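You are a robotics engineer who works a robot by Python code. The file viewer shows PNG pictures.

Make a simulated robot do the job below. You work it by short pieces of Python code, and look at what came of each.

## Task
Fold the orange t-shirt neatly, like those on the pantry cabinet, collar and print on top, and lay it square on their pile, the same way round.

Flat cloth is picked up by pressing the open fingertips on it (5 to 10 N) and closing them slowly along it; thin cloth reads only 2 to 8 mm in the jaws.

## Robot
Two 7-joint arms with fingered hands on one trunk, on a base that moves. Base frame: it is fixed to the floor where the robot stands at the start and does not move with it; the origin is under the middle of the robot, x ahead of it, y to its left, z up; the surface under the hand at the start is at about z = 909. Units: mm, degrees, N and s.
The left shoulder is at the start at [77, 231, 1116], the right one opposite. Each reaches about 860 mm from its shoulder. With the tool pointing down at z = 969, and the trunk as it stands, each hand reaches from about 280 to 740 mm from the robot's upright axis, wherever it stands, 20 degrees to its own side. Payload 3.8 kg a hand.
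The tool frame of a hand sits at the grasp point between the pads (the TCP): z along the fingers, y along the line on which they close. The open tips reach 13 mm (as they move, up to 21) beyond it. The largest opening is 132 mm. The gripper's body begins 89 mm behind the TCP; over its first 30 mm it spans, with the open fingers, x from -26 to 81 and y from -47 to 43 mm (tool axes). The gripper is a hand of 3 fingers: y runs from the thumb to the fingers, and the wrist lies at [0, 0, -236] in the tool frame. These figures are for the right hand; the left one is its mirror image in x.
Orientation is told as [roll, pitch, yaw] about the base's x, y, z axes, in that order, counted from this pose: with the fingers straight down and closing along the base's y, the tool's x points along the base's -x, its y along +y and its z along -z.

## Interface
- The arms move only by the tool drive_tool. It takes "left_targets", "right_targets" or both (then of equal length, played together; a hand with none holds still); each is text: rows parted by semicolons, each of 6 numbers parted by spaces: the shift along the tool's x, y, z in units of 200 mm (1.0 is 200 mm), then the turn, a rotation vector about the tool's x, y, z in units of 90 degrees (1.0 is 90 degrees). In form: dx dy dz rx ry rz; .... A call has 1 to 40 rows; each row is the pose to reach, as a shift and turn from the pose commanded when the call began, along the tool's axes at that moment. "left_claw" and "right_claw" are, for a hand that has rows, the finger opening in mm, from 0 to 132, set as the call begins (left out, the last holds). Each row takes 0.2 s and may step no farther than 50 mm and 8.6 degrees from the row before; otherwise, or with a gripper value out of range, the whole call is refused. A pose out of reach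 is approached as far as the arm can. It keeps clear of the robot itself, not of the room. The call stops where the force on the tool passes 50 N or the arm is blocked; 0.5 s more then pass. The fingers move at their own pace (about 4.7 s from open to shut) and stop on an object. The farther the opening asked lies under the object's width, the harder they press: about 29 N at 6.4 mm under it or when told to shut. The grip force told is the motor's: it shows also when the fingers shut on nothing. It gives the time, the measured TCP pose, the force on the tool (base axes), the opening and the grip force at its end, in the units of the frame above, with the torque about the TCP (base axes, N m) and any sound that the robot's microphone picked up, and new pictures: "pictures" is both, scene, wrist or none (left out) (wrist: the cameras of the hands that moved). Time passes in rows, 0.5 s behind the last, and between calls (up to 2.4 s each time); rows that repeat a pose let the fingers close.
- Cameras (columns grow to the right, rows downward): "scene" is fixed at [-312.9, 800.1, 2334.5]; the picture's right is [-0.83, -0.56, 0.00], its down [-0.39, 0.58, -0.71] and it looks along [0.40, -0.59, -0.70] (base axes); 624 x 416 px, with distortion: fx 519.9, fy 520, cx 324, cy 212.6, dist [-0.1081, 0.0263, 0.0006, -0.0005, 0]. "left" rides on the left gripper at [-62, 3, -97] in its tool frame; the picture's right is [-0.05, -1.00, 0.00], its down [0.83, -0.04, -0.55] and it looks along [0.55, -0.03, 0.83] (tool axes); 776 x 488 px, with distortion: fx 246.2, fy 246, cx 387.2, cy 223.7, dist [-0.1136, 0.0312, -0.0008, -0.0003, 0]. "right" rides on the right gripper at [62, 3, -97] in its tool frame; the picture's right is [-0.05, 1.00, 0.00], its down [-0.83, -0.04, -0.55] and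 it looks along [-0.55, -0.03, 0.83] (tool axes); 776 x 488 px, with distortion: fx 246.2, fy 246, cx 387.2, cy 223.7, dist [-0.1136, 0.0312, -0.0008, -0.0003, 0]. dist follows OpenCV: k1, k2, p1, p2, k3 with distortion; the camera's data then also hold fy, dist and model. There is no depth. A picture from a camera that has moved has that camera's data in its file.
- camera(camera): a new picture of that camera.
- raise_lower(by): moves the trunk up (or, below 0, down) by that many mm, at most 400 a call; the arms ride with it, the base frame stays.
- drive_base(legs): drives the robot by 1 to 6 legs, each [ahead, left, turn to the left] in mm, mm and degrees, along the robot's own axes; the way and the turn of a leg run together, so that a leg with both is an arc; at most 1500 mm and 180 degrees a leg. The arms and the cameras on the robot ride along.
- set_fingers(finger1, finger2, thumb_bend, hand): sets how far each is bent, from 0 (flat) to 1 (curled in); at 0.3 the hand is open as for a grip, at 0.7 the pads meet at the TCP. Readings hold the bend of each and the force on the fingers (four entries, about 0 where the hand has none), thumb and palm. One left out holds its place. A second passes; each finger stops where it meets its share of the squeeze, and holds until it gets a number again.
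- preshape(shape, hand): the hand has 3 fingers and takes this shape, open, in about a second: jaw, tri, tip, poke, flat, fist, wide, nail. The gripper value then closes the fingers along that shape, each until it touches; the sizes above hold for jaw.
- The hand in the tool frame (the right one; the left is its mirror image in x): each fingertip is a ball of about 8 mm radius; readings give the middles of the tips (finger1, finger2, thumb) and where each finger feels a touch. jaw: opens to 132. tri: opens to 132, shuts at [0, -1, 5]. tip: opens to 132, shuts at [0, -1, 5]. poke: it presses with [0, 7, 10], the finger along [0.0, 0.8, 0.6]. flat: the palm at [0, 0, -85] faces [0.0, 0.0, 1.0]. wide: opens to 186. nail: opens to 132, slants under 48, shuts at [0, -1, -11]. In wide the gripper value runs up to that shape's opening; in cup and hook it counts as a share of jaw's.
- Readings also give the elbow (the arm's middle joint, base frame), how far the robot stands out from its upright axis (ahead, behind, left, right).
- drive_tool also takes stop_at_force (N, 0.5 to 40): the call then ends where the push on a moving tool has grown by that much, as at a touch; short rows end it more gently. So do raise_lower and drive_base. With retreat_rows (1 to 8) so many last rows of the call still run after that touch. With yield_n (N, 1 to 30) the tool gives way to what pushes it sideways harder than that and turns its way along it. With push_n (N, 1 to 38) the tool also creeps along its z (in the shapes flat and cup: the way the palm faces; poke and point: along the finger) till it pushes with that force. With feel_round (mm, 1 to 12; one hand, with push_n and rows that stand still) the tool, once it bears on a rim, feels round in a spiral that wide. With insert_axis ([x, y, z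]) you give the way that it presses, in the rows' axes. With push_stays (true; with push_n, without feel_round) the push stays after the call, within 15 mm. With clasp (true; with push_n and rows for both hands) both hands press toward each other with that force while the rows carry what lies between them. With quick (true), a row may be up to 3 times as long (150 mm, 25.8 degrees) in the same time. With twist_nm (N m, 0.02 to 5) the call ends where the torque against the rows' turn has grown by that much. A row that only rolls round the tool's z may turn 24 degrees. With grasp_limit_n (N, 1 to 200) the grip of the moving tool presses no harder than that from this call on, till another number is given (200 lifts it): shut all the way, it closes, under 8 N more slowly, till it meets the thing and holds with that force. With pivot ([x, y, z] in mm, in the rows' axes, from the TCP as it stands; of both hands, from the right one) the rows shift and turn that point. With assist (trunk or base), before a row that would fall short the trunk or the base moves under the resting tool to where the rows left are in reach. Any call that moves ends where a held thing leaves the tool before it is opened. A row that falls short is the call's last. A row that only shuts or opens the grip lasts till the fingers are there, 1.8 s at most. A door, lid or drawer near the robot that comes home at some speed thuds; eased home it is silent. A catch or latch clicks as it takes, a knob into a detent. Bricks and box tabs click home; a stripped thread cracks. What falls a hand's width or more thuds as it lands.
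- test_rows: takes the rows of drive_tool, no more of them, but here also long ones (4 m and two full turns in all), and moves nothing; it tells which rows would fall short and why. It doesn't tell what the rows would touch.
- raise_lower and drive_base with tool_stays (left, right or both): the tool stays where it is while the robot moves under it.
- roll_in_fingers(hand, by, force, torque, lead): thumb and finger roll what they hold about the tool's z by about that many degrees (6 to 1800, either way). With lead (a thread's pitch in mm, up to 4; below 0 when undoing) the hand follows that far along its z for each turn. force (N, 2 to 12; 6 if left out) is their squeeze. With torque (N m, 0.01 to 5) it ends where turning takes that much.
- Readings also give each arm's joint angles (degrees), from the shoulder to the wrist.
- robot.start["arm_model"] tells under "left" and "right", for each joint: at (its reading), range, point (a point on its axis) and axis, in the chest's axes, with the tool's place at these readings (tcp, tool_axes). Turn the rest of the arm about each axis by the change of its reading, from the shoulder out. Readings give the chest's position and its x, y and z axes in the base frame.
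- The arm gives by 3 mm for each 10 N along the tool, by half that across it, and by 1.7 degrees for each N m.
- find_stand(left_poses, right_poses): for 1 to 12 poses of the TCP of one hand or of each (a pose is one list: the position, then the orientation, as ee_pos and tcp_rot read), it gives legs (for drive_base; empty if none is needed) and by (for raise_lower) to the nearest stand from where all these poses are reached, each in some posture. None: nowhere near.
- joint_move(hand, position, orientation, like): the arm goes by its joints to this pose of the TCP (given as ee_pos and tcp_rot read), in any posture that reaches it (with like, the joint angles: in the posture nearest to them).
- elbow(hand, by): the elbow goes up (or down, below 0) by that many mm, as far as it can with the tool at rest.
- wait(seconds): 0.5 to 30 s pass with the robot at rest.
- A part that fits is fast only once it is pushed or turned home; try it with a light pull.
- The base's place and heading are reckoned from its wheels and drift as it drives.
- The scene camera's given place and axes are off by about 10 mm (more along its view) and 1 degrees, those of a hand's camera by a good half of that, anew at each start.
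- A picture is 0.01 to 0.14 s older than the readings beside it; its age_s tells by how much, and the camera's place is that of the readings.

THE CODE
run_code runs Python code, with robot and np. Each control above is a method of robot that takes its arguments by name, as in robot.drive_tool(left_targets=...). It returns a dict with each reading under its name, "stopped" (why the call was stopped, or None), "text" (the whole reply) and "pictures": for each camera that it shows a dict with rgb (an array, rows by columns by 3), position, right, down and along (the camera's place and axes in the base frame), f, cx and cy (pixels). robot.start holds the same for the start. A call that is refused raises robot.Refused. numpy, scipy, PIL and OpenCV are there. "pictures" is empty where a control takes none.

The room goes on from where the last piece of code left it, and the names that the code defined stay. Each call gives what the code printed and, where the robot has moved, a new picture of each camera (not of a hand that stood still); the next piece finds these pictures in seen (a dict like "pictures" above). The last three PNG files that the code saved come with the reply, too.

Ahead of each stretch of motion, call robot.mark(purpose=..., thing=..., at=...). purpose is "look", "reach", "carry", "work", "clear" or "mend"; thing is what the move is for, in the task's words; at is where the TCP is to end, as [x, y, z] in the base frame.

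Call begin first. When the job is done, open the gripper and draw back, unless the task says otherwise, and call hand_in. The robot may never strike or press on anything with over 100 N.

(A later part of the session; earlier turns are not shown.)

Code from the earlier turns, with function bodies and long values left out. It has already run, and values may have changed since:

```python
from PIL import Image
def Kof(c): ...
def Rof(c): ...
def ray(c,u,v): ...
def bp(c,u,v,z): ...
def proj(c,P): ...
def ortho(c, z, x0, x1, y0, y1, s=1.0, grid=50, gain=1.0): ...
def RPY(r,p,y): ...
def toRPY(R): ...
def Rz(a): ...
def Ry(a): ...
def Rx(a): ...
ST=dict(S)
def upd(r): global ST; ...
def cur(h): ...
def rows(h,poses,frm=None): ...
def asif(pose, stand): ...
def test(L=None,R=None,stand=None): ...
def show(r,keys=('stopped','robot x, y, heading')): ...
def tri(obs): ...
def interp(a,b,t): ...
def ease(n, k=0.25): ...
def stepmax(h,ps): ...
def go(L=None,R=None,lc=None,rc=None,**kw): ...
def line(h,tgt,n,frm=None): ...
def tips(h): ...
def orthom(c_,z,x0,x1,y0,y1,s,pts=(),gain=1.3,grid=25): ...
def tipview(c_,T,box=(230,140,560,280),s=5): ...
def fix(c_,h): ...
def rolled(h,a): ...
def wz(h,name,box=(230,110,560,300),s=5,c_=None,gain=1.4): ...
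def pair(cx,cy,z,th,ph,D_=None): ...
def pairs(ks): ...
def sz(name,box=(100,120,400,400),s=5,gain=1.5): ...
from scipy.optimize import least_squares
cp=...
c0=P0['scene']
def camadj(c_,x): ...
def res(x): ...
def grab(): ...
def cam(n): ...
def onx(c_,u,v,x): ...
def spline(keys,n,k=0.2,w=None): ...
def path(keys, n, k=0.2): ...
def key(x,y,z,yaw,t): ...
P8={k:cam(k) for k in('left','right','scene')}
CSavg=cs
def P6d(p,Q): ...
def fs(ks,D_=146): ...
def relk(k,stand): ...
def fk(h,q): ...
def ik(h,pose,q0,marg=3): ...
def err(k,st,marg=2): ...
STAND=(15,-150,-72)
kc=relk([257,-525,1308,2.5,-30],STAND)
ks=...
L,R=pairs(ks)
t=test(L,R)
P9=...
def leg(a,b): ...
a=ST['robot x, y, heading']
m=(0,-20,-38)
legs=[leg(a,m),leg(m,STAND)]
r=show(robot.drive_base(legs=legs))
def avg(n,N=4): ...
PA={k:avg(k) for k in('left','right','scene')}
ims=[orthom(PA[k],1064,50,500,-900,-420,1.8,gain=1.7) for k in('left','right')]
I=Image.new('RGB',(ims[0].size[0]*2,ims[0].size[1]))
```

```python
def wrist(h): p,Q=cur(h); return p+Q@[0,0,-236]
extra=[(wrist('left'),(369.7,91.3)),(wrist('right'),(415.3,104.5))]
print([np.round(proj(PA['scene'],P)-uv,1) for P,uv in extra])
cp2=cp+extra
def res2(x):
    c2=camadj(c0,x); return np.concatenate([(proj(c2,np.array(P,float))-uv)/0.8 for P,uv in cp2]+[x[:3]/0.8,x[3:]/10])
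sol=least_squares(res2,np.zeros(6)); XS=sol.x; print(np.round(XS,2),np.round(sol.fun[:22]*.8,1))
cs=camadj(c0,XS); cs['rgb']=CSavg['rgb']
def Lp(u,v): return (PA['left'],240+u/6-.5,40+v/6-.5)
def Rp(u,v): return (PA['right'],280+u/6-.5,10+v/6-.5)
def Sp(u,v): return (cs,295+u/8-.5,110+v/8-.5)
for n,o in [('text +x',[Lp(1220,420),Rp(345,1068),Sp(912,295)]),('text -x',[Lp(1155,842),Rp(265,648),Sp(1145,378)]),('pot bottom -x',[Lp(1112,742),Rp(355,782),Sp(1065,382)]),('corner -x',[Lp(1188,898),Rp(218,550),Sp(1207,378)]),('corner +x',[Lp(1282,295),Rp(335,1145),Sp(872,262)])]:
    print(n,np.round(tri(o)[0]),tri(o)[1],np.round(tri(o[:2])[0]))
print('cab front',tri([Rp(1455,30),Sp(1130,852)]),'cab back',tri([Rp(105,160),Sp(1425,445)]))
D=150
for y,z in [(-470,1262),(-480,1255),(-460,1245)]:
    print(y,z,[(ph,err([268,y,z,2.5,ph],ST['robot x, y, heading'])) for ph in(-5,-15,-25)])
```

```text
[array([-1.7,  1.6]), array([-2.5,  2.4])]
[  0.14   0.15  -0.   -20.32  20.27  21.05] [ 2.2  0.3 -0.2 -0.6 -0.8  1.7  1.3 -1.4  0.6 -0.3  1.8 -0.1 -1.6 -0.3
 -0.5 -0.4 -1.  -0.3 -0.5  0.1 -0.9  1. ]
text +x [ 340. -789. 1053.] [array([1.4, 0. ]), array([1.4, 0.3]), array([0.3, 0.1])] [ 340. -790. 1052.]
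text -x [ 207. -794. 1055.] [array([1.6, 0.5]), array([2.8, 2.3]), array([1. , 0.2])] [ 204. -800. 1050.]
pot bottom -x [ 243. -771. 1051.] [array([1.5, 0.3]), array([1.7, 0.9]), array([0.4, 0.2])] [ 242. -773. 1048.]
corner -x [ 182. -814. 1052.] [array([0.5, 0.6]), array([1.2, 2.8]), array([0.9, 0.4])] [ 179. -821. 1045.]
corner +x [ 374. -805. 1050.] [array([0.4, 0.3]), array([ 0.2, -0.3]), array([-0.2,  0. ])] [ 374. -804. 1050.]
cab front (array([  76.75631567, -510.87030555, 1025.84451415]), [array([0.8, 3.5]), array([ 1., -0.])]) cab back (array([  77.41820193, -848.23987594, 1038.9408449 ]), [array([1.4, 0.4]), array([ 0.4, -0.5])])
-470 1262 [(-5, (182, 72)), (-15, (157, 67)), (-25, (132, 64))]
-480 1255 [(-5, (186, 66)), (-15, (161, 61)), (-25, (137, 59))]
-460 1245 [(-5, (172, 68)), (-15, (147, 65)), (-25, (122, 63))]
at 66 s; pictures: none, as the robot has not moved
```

```python
CP=np.array(ST['chest position']); CA=np.array(ST['chest axes']).T
for y,z in [(-470,1262),(-480,1255),(-460,1245),(-490,1250)]:
    print(y,z,[(ph,err([268,y,z,2.5,ph],ST['robot x, y, heading'])) for ph in(-5,-15,-25)])
k0=[259,-523,1307.5,2.2,-30]
ksA=spline([k0,[263,-500,1285,2.4,-22],[266,-482,1255,2.5,-12]],8,k=0.3)
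ksB=spline([[266,-482,1255,2.5,-12],[268,-530,1249,2.5,-12],[270,-590,1240,2.5,-12],[272,-650,1192,2.5,-12],[274,-710,1140,2.5,-12],[276,-760,1100,2.5,-12],[277,-787,1076,2.5,-12]],28)
L,R=pairs(ksA+ksB); print(stepmax('left',L),stepmax('right',R)); print(test(L,R))
```

```text
-470 1262 [(-5, (4, 0)), (-15, (0, 0)), (-25, (0, 0))]
-480 1255 [(-5, (0, 0)), (-15, (0, 0)), (-25, (0, 0))]
-460 1245 [(-5, (0, 0)), (-15, (0, 0)), (-25, (0, 0))]
-490 1250 [(-5, (0, 0)), (-15, (0, 0)), (-25, (0, 0))]
(np.float64(16.99356080851508), np.float64(3.2166364571641717)) (np.float64(16.99356080851508), np.float64(3.2166364571641717))
every row is in reach
left fingertips at the last pose, as now bent (base frame): [[364.0, -776.0, 1070.0], [340.0, -778.0, 1069.0], [352.0, -796.0, 1074.0]]
right fingertips at the last pose, as now bent (base frame): [[189.0, -785.0, 1069.0], [213.0, -783.0, 1070.0], [202.0, -801.0, 1075.0]]
at 66 s; pictures: scene
```

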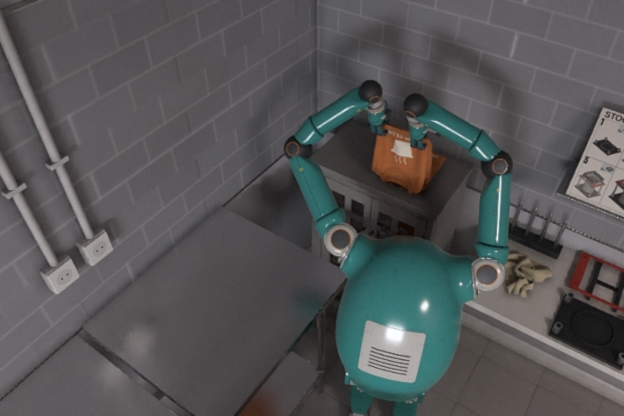

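```python
ksA=spline([k0,[263,-497,1290,2.4,-22],[265,-476,1272,2.5,-16],[266,-472,1254,2.5,-12]],9,k=0.3)
L,R=pairs(ksA); t=test(L,R); print(t)
if 'every row' in t:
    r=go(L,R)
    PB={k:cam(k) for k in('left','right','scene')}
    wz('left','a.png',box=(260,40,560,260),s=5,c_=PB['left'],gain=1.7); _=wz('right','b.png',box=(220,10,520,230),s=5,c_=PB['right'],gain=1.7)
    _=sz('c.png',box=(330,100,480,230),s=8,gain=1.8)
```

```text
every row is in reach
left fingertips at the last pose, as now bent (base frame): [[353.0, -461.0, 1248.0], [329.0, -463.0, 1247.0], [341.0, -481.0, 1252.0]]
right fingertips at the last pose, as now bent (base frame): [[179.0, -470.0, 1247.0], [203.0, -468.0, 1248.0], [191.0, -486.0, 1253.0]]
t 68.6 {'stopped': None}
  left [340.8, -469.6, 1254.1] [-12.2, -0.2, 2.3] F [-0.3, 0.0, -0.4] open 5.9 grip 29.2 ff [0.1, 0.0, 0.0, 0.1, 0.0, 0.1] 
     q [154.1, 77.4, -72.2, 95.3, -56.5, 115.4, 46.9] elb [506.1, -251.1, 1305.0]
  right [190.7, -475.8, 1254.1] [-12.1, 0.1, 2.4] F [1.0, 0.6, -0.3] open 3.8 grip 28.9 ff [0.0, 0.0, 0.1, 0.0, 0.0, 0.1] 
     q [163.4, 32.0, -74.5, 71.6, -55.8, 111.5, 97.3] elb [-81.1, -474.1, 1365.9]
at 70 s; pictures: scene, right, left, a.png, b.png, c.png
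```

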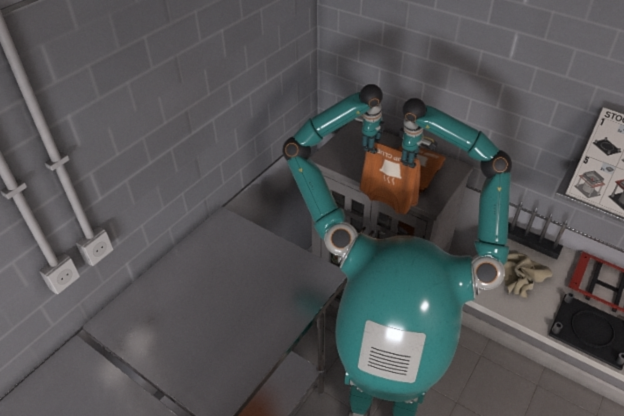

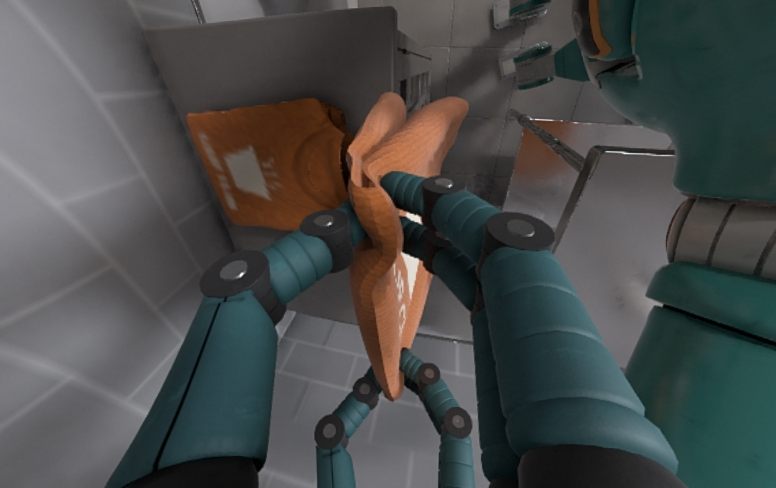

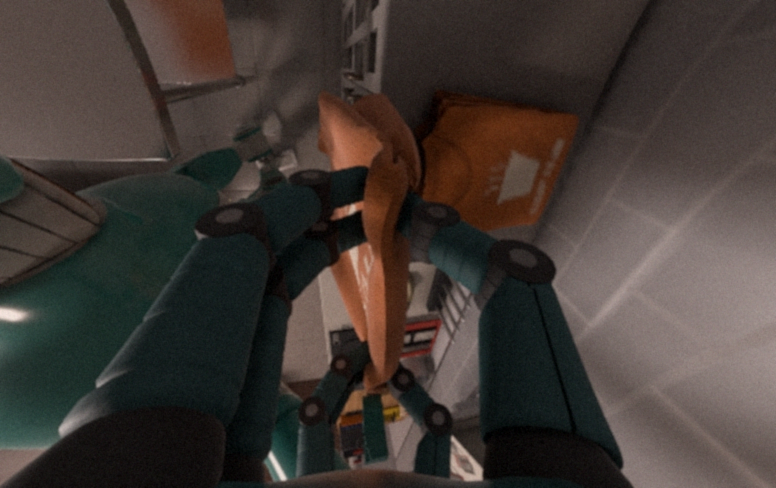

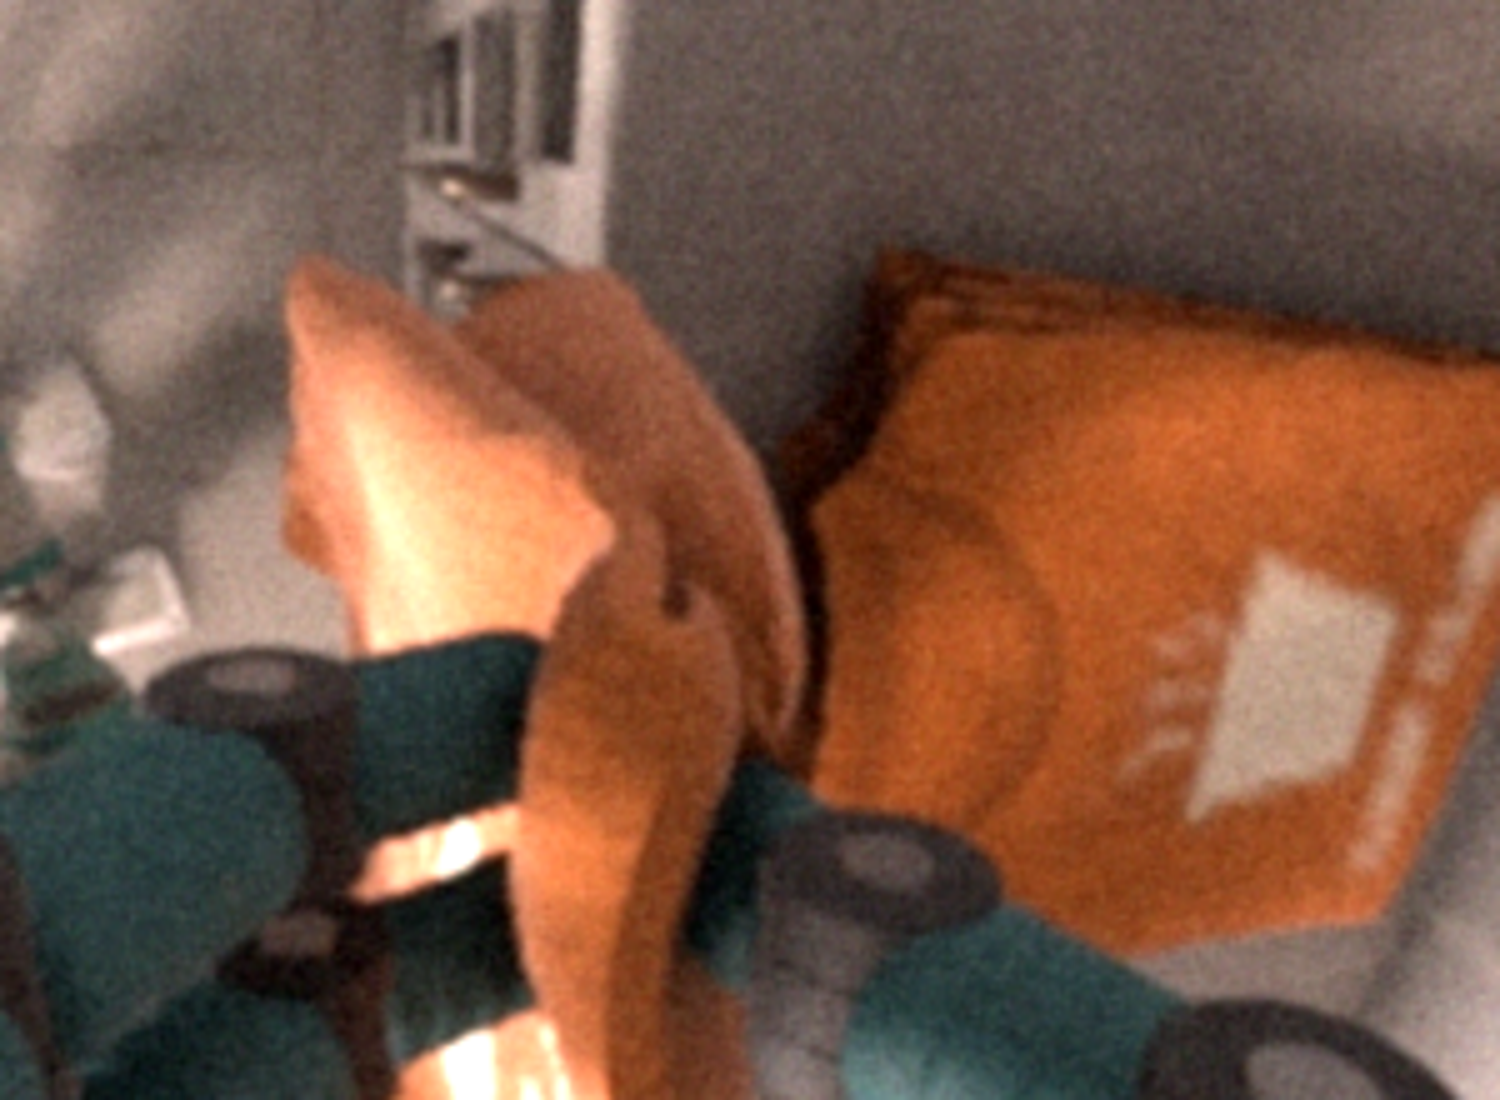

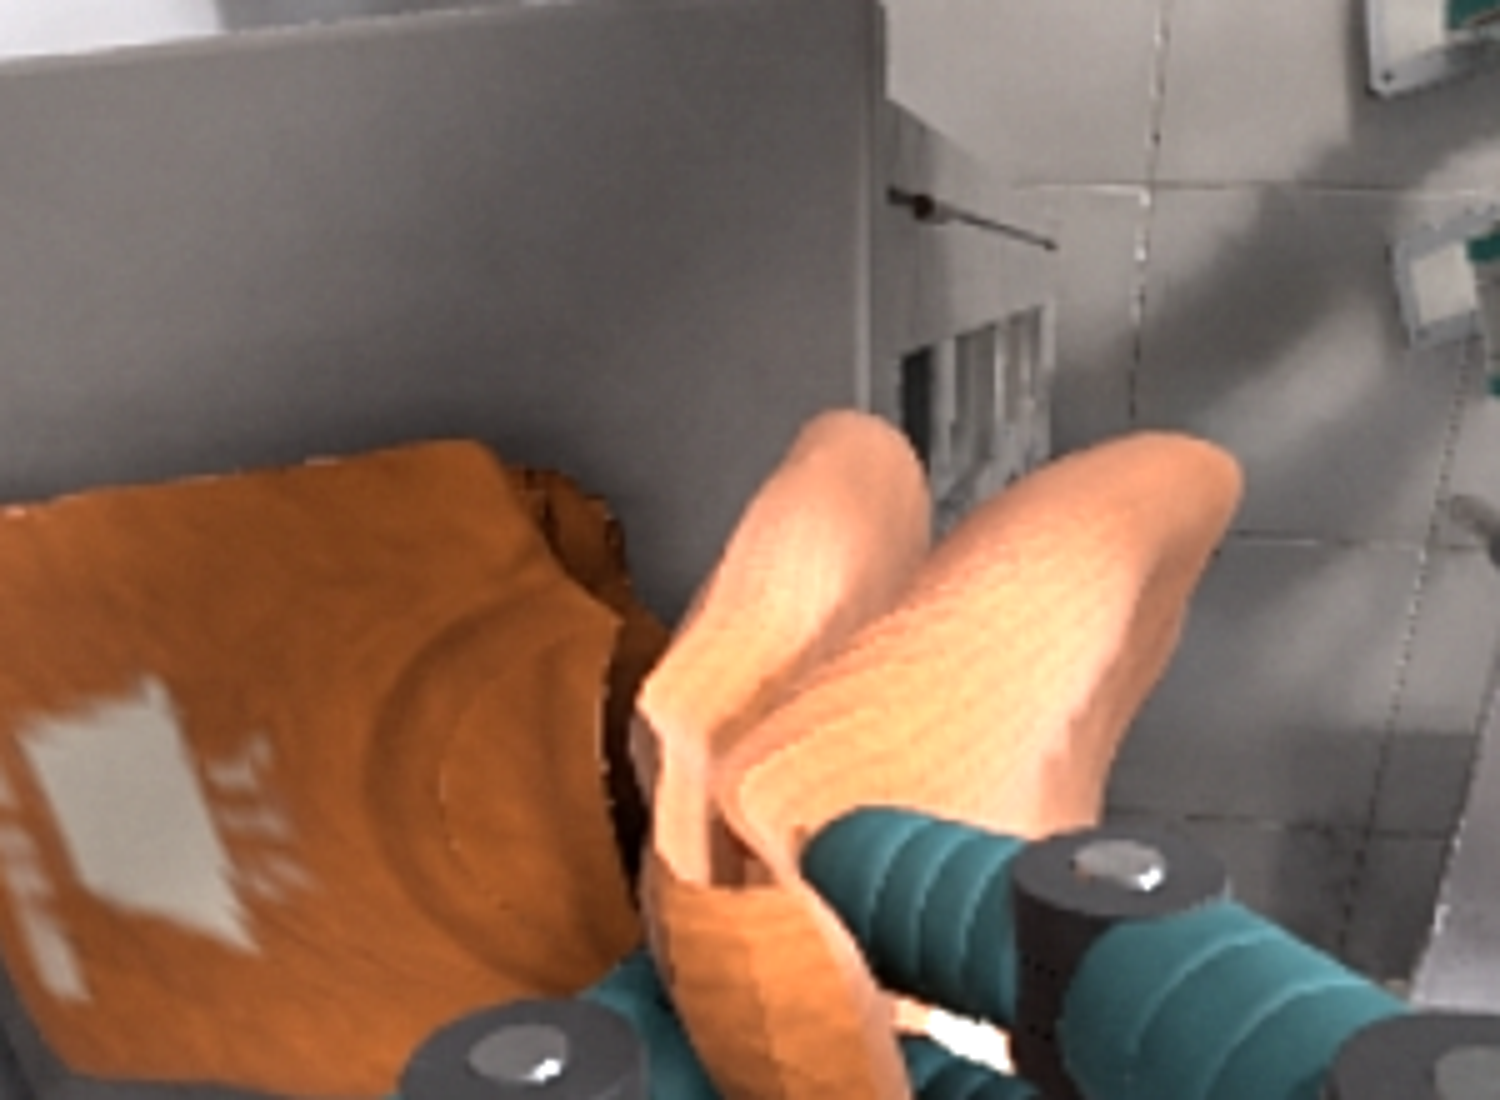

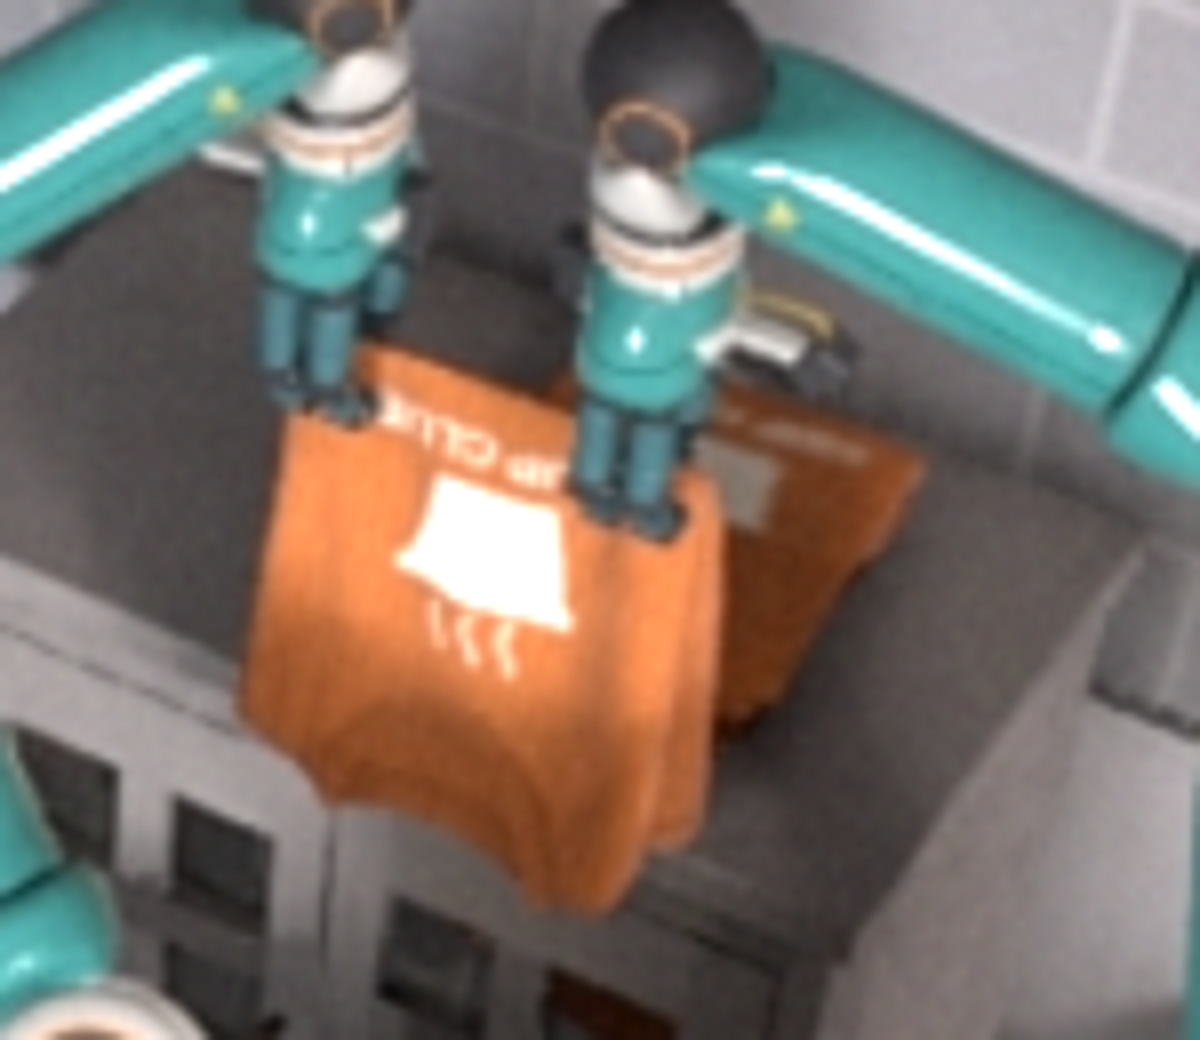

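```python
ims=[orthom(PB[k],1050,100,450,-900,-400,1.8,gain=1.7) for k in('left','right')]
I=Image.new('RGB',(ims[0].size[0]*2,ims[0].size[1])); I.paste(ims[0],(0,0)); I.paste(ims[1],(ims[0].size[0],0)); I.save('c.png')
def Lp(u,v): return (PB['left'],260+u/5-.5,40+v/5-.5)
def Rp(u,v): return (PB['right'],220+u/5-.5,10+v/5-.5)
def Sp(u,v): return (PB['scene'],330+u/8-.5,100+v/8-.5)
print('pot',tri([Lp(1265,548),Rp(258,950)]),tri([Lp(1188,822),Rp(155,678)]))
print('hem corner',tri([Rp(860,412),Sp(690,838)]))
print('shoulder corner',tri([Rp(1235,470),Sp(600,910)]), tri([Lp(300,265),Sp(240,710)]))
```

```text
pot (array([ 316.90733773, -715.79096371, 1044.90201409]), [array([1.1, 0.2]), array([ 1. , -0.3])]) (array([ 224.76294069, -720.74724128, 1048.19122501]), [array([1.4, 0.4]), array([ 1.7, -0.3])])
hem corner (array([ 161.62044614, -513.97380045, 1035.66027986]), [array([1., 3.]), array([0.9, 0.2])])
shoulder corner (array([ 167.8100437 , -428.92799198, 1055.0667521 ]), [array([0.2, 1.8]), array([0.5, 0.2])]) (array([ 370.42449697, -442.3581159 , 1062.65123885]), [array([1.7, 2.7]), array([-0.8,  0. ])])
at 70 s; pictures: c.png
```

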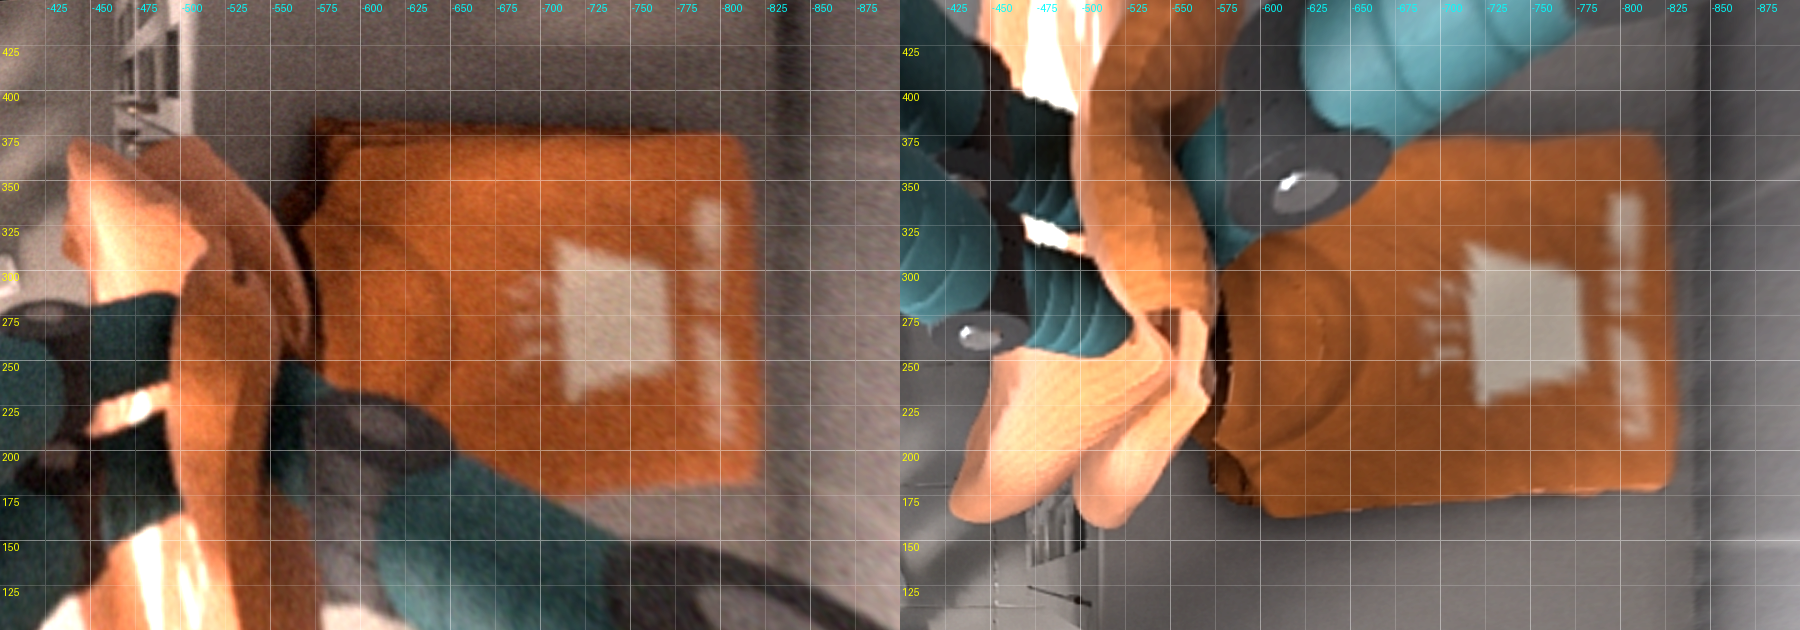

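```python
def intool(c_,u,v,pose,xoff=0):
    p,Q=pose; o=Q.T@(np.array(c_['position'])-p); d=Q.T@ray(c_,u,v); return np.round(o+d*(xoff-o[0])/d[0])
pl=(np.array([602.3,152.9,1005.5]),RPY(0,0,-0.1))
print('open68 thumb',[intool(P8['right'],u,v,pl) for u,v in[(337,368),(313,393),(283,445),(294,487)]])
print('shut thumb',[intool(PB['right'],u,v,cur('left')) for u,v in[(352,388),(314,433),(318,470)]])
# wall: cabinet back edge and tile joints seen from two poses
for nm,c_,pts in(('R PB',PB['right'],[(144,29),(180,115)]),('L PB',PB['left'],[(648,3),(590,118)])):
    print(nm,[[np.round(bp(c_,u,v,z)) for u,v in pts] for z in(1020,1030)])
print('cab back corner',tri([(PB['right'],144,29.5),(PB['scene'],330+1145/8-.5,100+522/8-.5)]),'front',tri([(PB['right'],396,7),(PB['scene'],330+852/8-.5,100+922/8-.5)]))
```

```text
open68 thumb [array([  0., -50.,   1.]), array([  0., -66., -19.]), array([  0., -80., -54.]), array([  0., -65., -75.])]
shut thumb [array([  0., -34., -16.]), array([  0., -58., -47.]), array([  0., -51., -67.])]
R PB [[array([  74., -871., 1020.]), array([ 186., -876., 1020.])], [array([  75., -858., 1030.]), array([ 184., -863., 1030.])]]
L PB [[array([ 515., -870., 1020.]), array([ 372., -872., 1020.])], [array([ 512., -858., 1030.]), array([ 373., -859., 1030.])]]
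cab back corner (array([  77.69951713, -843.84310905, 1041.515346  ]), [array([ 0.1, -0. ]), array([ 0., -0.])]) front (array([  77.75300633, -509.22174369, 1033.34078571]), [array([1.1, 2.2]), array([ 0.6, -0.1])])
at 70 s; pictures: none, as the robot has not moved
```

```python
ksB=spline([[265.8,-472.7,1254,2.4,-12],[266,-495,1244,2.5,-12],[267,-545,1240,2.6,-12],[268.5,-596,1233,2.7,-13],[270,-648,1190,2.7,-14],[273,-718,1130,2.7,-16]],22,k=0.2)
L,R=pairs(ksB); print(stepmax('left',L)); t=test(L,R); print(t)
if 'every row' in t:
    r=go(L,R)
    PC={k:cam(k) for k in('left','right','scene')}
    ims=[orthom(PC[k],1058,100,450,-900,-400,1.8,gain=1.7) for k in('left','right')]
    I=Image.new('RGB',(ims[0].size[0]*2,ims[0].size[1])); I.paste(ims[0],(0,0)); I.paste(ims[1],(ims[0].size[0],0)); I.save('a.png')
    _=sz('c.png',box=(330,100,480,230),s=8,gain=1.8)
```

```text
(np.float64(16.907705419044895), np.float64(0.4004192039636432))
every row is in reach
left fingertips at the last pose, as now bent (base frame): [[360.0, -705.0, 1123.0], [336.0, -708.0, 1122.0], [349.0, -725.0, 1129.0]]
right fingertips at the last pose, as now bent (base frame): [[186.0, -715.0, 1122.0], [210.0, -714.0, 1123.0], [199.0, -730.0, 1129.0]]
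t 74.4 {'stopped': None}
  left [348.2, -713.5, 1128.8] [-15.7, 0.1, 3.1] F [-0.5, 0.3, -0.1] open 5.9 grip 28.7 ff [0.0, 0.0, 0.0, 0.1, 0.1, 0.0] 
     q [136.8, 53.6, -81.7, 63.9, -76.4, 93.7, 27.3] elb [441.0, -385.0, 1256.1]
  right [198.3, -721.6, 1129.3] [-16.0, 0.0, 2.8] F [0.8, 1.1, 0.2] open 3.8 grip 28.7 ff [0.0, 0.1, 0.0, 0.1, 0.0, 0.1] 
     q [143.5, 32.3, -84.6, 56.1, -77.6, 97.9, 68.8] elb [-74.0, -554.0, 1274.0]
at 74 s; pictures: scene, right, left, a.png, c.png
```

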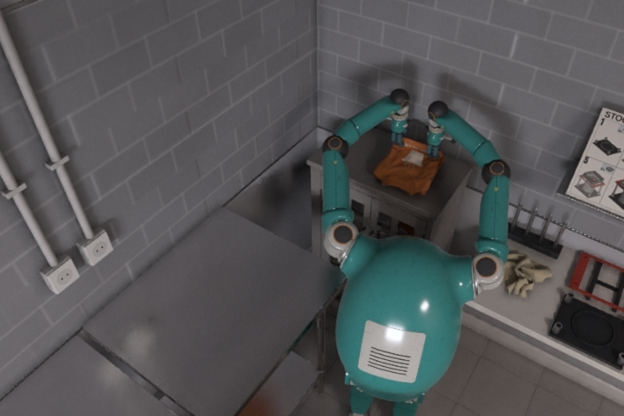

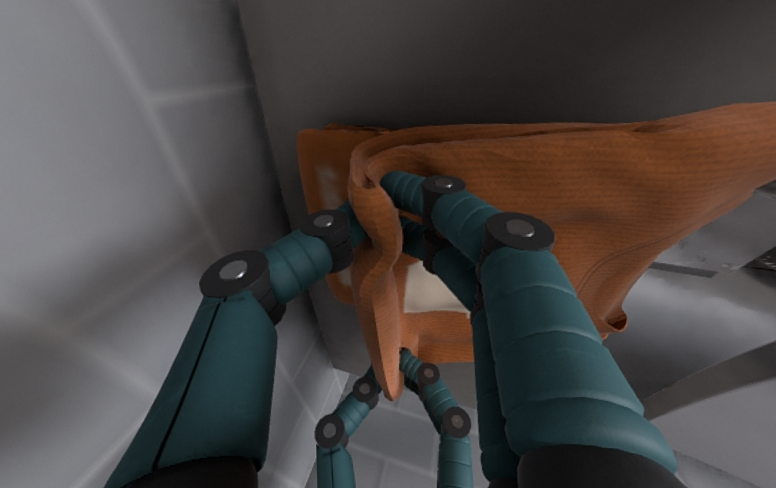

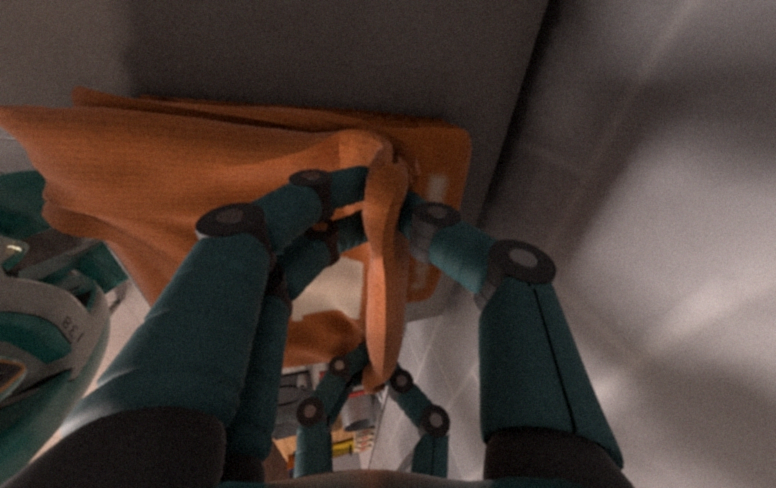

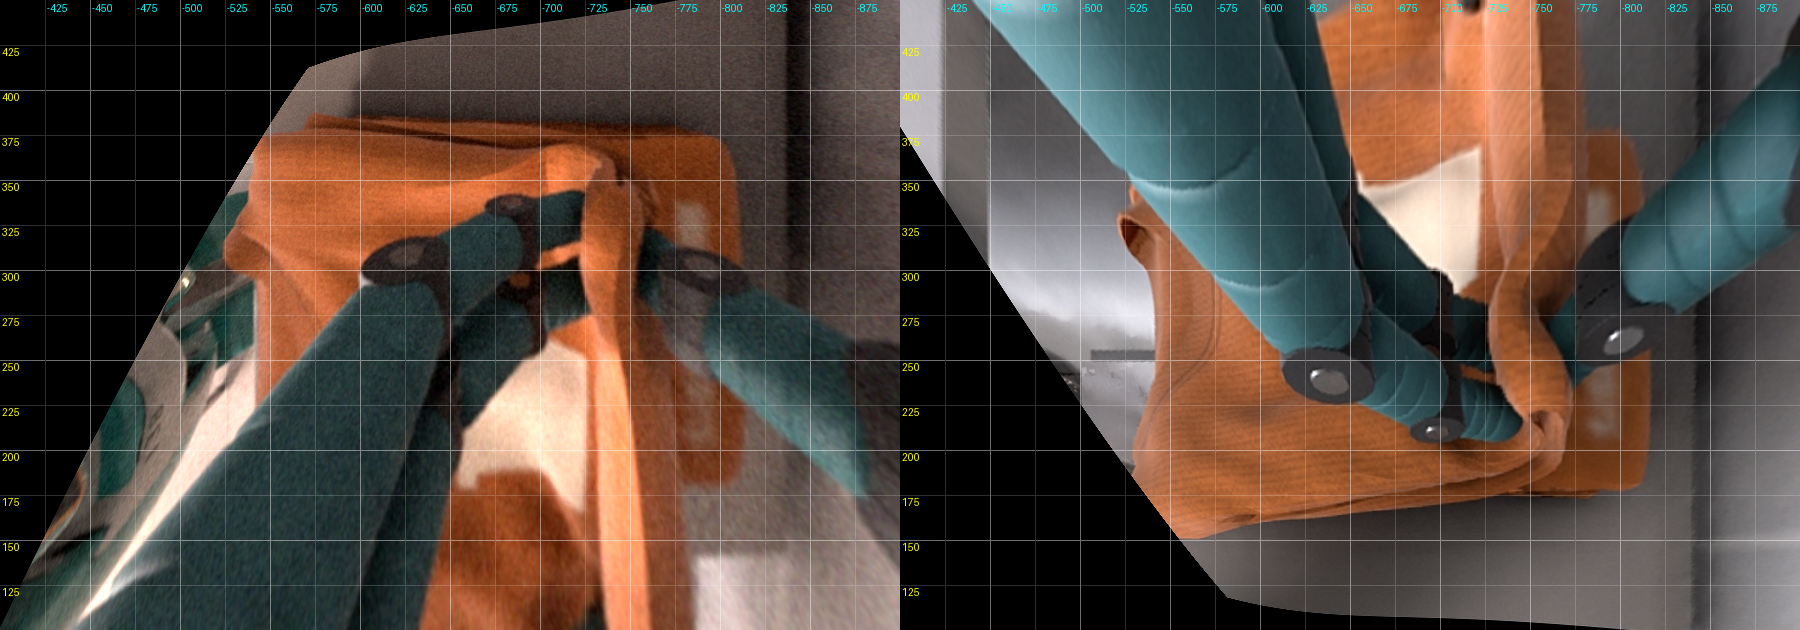

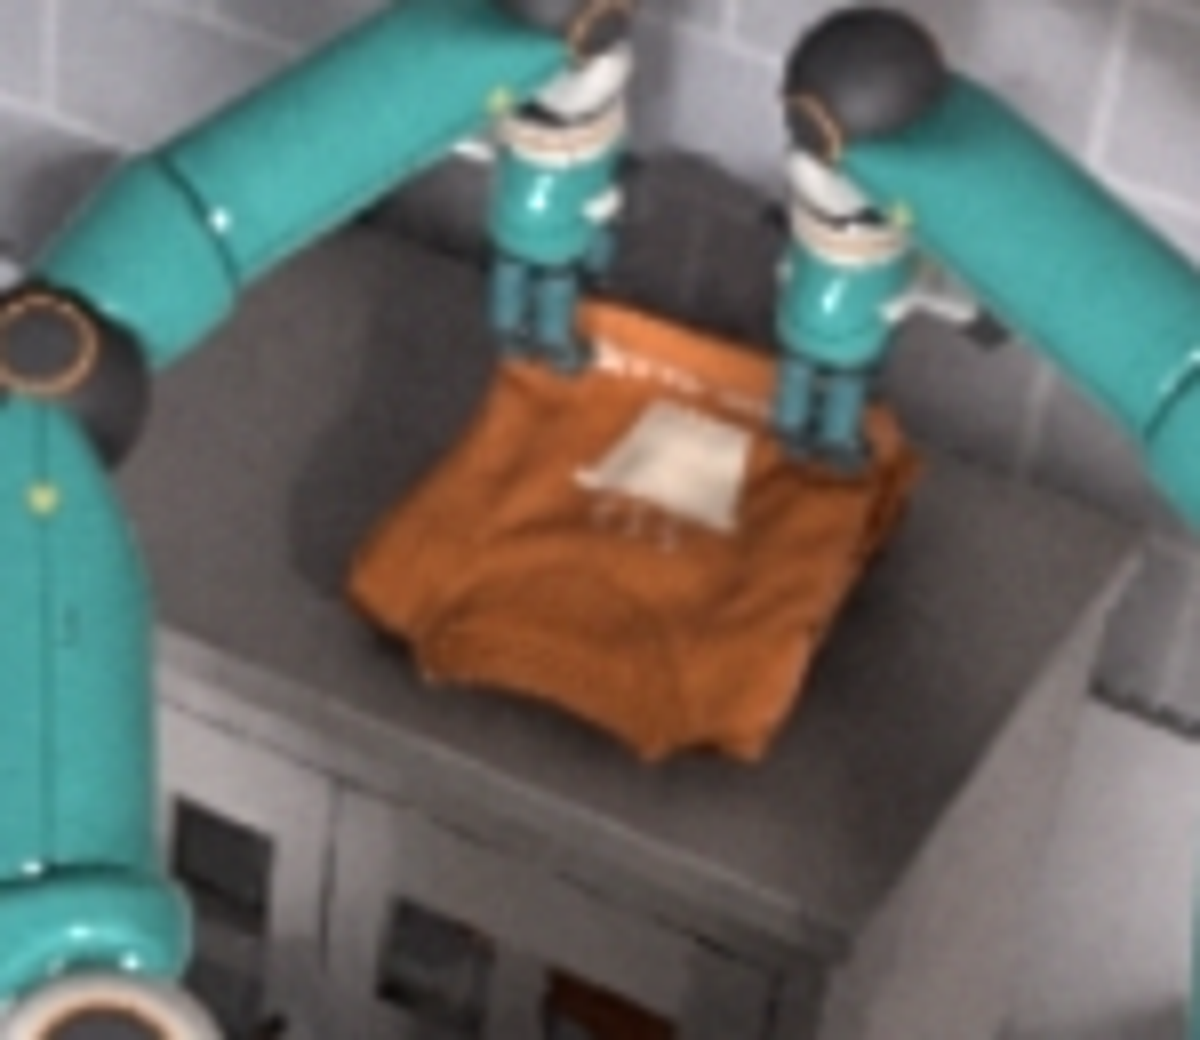

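```python
print(tri([(PC['left'],469,131),(PC['right'],341,300)]),tri([(PC['left'],430,300),(PC['right'],299,131)]))
ksC=spline([[273.2,-717.6,1129,2.9,-16],[275,-756,1104,2.8,-17],[277,-793,1080,2.7,-18]],9,k=0.3)
L,R=pairs(ksC); t=test(L,R); print(t)
if 'every row' in t:
    r=go(L,R,stop_at_force=5)
    PD={k:cam(k) for k in('left','right','scene')}
    ims=[orthom(PD[k],1058,100,450,-900,-400,1.8,gain=1.7) for k in('left','right')]
    I=Image.new('RGB',(ims[0].size[0]*2,ims[0].size[1])); I.paste(ims[0],(0,0)); I.paste(ims[1],(ims[0].size[0],0)); I.save('a.png')
    _=sz('c.png',box=(330,100,480,230),s=8,gain=1.8)
```

```text
(array([ 373.40504539, -798.59676205, 1059.34520276]), [array([-1.5, -0.2]), array([-1. ,  0.3])]) (array([ 179.98401767, -808.97982058, 1059.15314718]), [array([-0.4, -0.1]), array([-0.7,  0.1])])
every row is in reach
left fingertips at the last pose, as now bent (base frame): [[364.0, -782.0, 1074.0], [340.0, -784.0, 1073.0], [352.0, -801.0, 1081.0]]
right fingertips at the last pose, as now bent (base frame): [[190.0, -790.0, 1072.0], [214.0, -789.0, 1073.0], [203.0, -805.0, 1080.0]]
t 78.6 {'stopped': "stopped in row 9 (right hand): the force on the tool changed by as much as was asked; the commanded pose now lies on the row's line, as far along as the tool got"}
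  left [350.3, -780.2, 1088.4] [-17.8, 0.0, 2.6] F [-0.4, -0.4, 3.1] open 5.9 grip 28.7 ff [0.0, 0.0, 0.0, 0.1, 0.0, 0.0] 
     q [132.5, 42.7, -82.5, 45.5, -79.7, 88.0, 17.8] elb [397.8, -426.1, 1228.0]
  right [201.4, -785.9, 1088.5] [-17.6, 0.0, 2.9] F [1.0, 1.8, 4.3] open 3.9 grip 28.6 ff [0.0, 0.0, 0.0, 0.1, 0.1, 0.0] 
     q [138.4, 27.1, -86.9, 42.1, -81.7, 92.9, 58.4] elb [-47.0, -561.1, 1240.0]
at 79 s; pictures: scene, right, left, a.png, c.png
```

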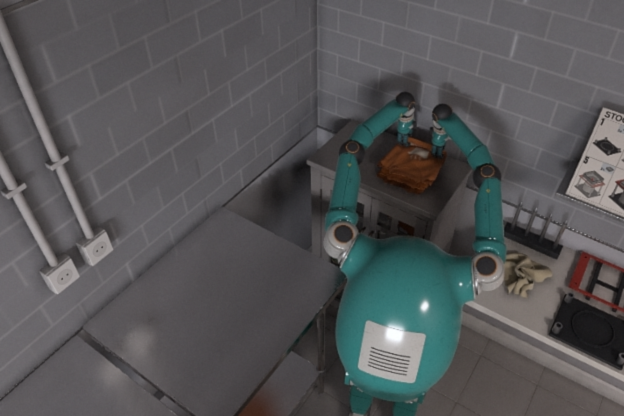

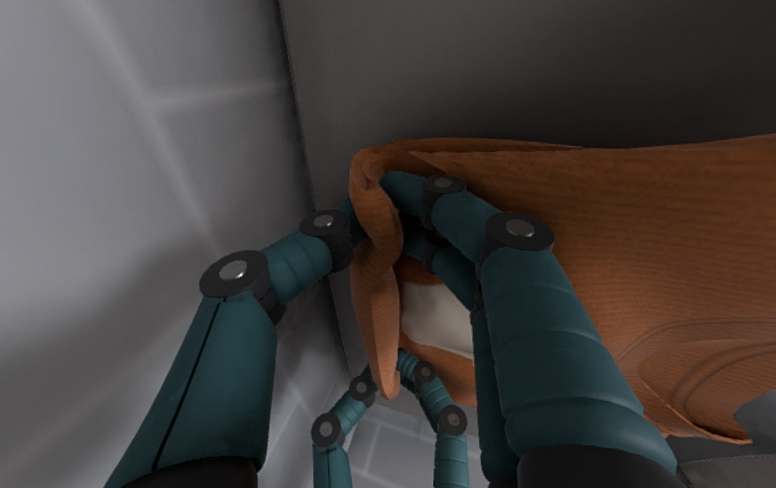

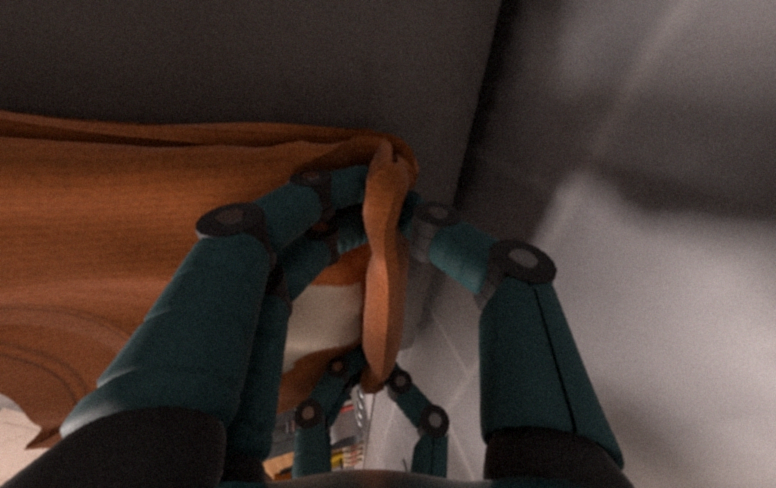

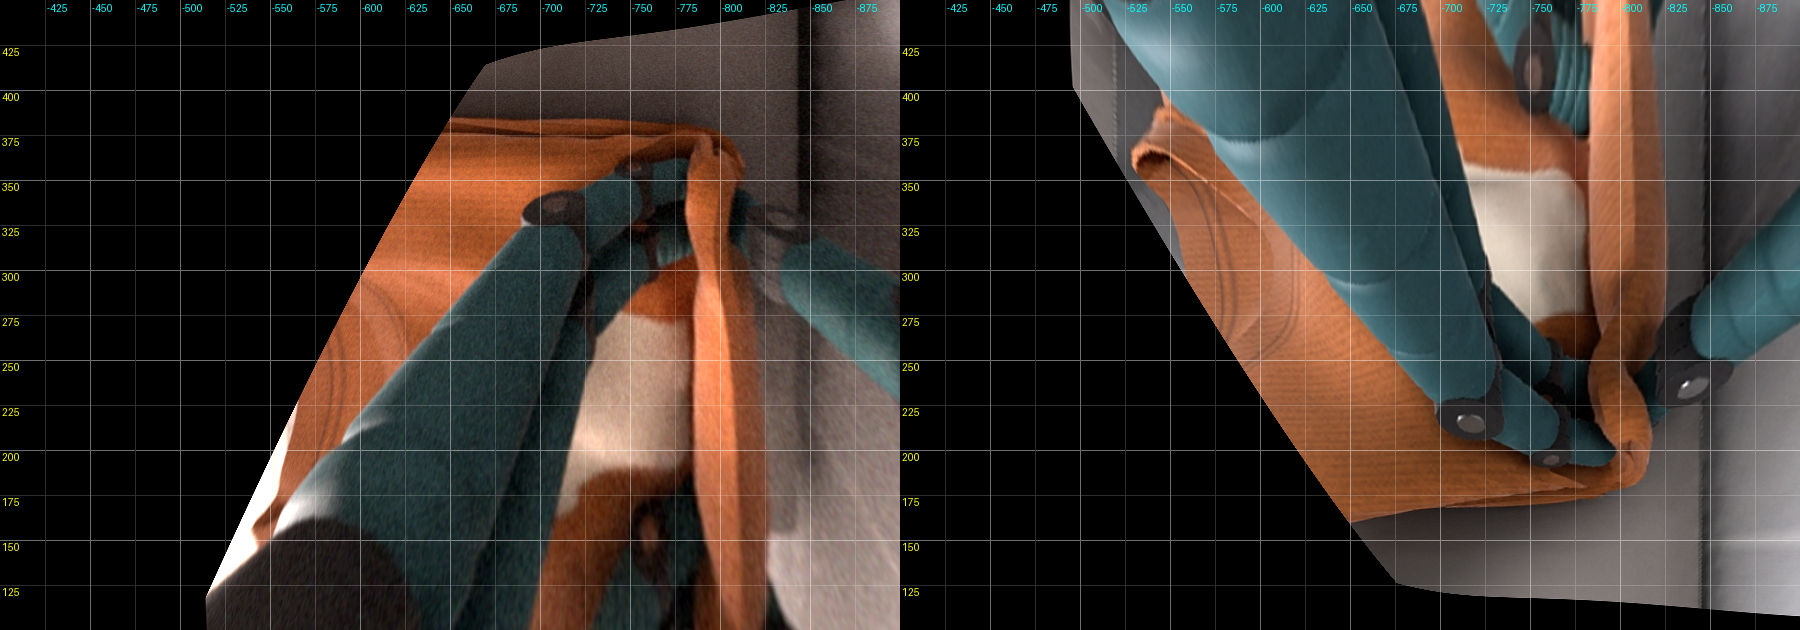

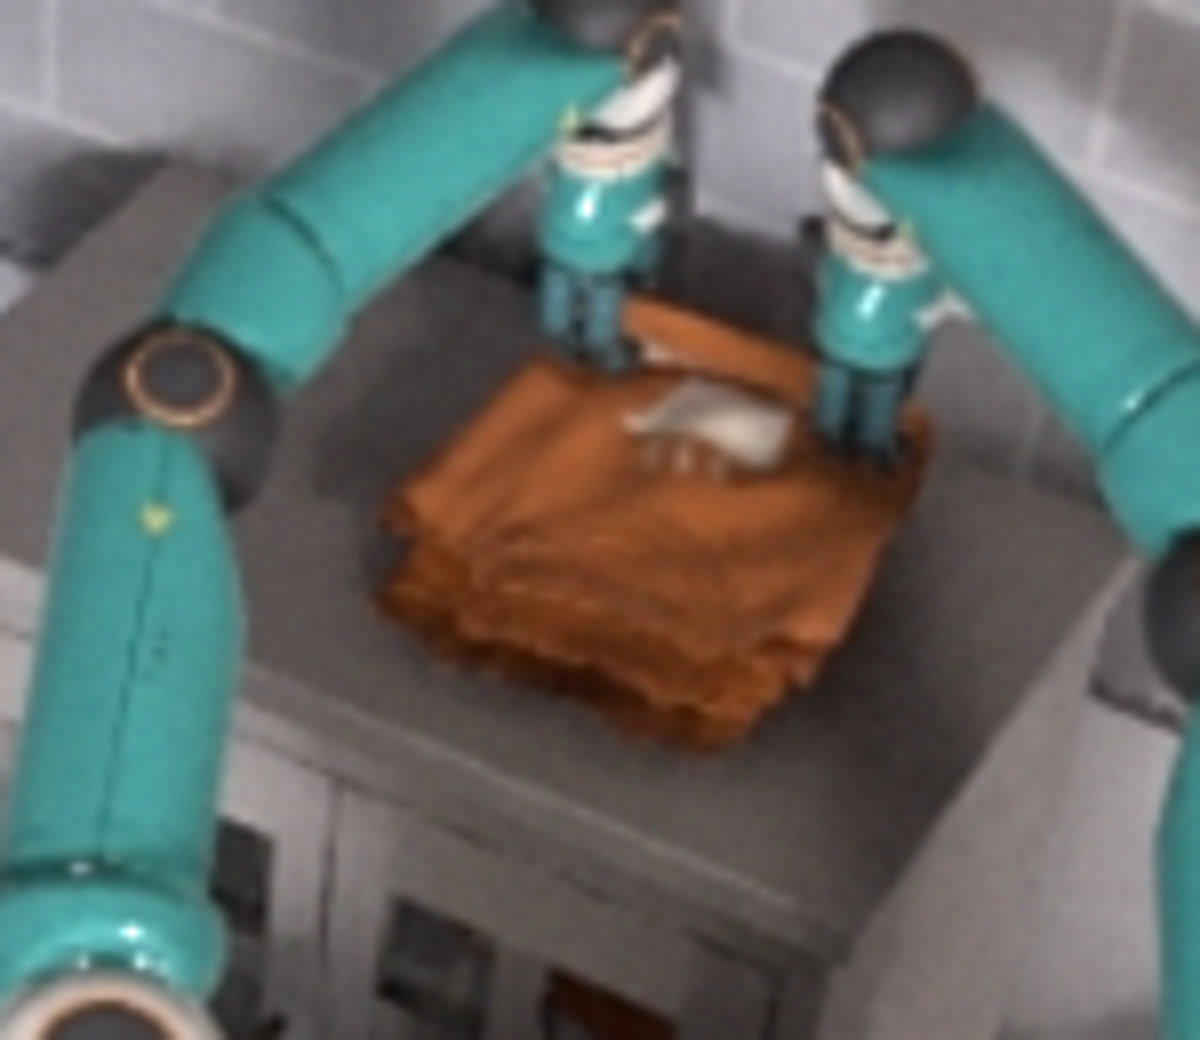

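```python
c0_=[275.8,-783,1088.5,2.7,-17.7]
ks=[[275.8,-783-dy,1088.5+dz,2.7,ph] for dy,dz,ph in[(0,3,-17.7),(2,5,-17.7),(4,7,-17.7),(6,9,-17.7),(8,11,-18),(9,14,-18),(10,20,-18),(10,29,-19),(9,41,-19),(6,55,-20),(0,69,-20),(-8,80,-20),(-14,86,-20)]]
L,R=pairs(ks); t=test(L,R); print(t)
if 'every row' in t:
    robot.mark(purpose='clear',thing='orange t-shirt',at=[351,-766,1175])
    r=go(L,R,36,36)
    PE={k:cam(k) for k in('left','right','scene')}
    ims=[orthom(PE[k],1075,100,450,-900,-400,1.8,gain=1.7) for k in('left','right')]
    I=Image.new('RGB',(ims[0].size[0]*2,ims[0].size[1])); I.paste(ims[0],(0,0)); I.paste(ims[1],(ims[0].size[0],0)); I.save('a.png')
    _=sz('c.png',box=(330,100,480,230),s=8,gain=1.8)
```

```text
every row is in reach
left fingertips at the last pose, as now bent (base frame): [[364.0, -757.0, 1165.0], [340.0, -760.0, 1165.0], [353.0, -776.0, 1173.0]]
right fingertips at the last pose, as now bent (base frame): [[189.0, -768.0, 1165.0], [213.0, -766.0, 1166.0], [202.0, -782.0, 1173.0]]
t 81.7 {'stopped': None}
  left [352.4, -765.2, 1172.2] [-20.2, -0.3, 2.6] F [0.4, 0.0, -0.2] open 36.0 grip 0.0 ff [0.0, 0.1, 0.1, 0.1, 0.0, 0.1] 
     q [140.0, 41.9, -81.3, 38.7, -79.5, 94.3, 14.1] elb [380.0, -415.0, 1265.9]
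  right [201.2, -772.1, 1172.6] [-20.2, -0.2, 2.5] F [0.3, 1.3, 0.3] open 36.3 grip 0.0 ff [0.0, 0.0, 0.0, 0.0, 0.1, 0.0] 
     q [146.2, 22.4, -86.2, 29.1, -81.7, 99.4, 51.8] elb [-22.2, -527.0, 1273.9]
at 82 s; pictures: scene, right, left, a.png, c.png
```

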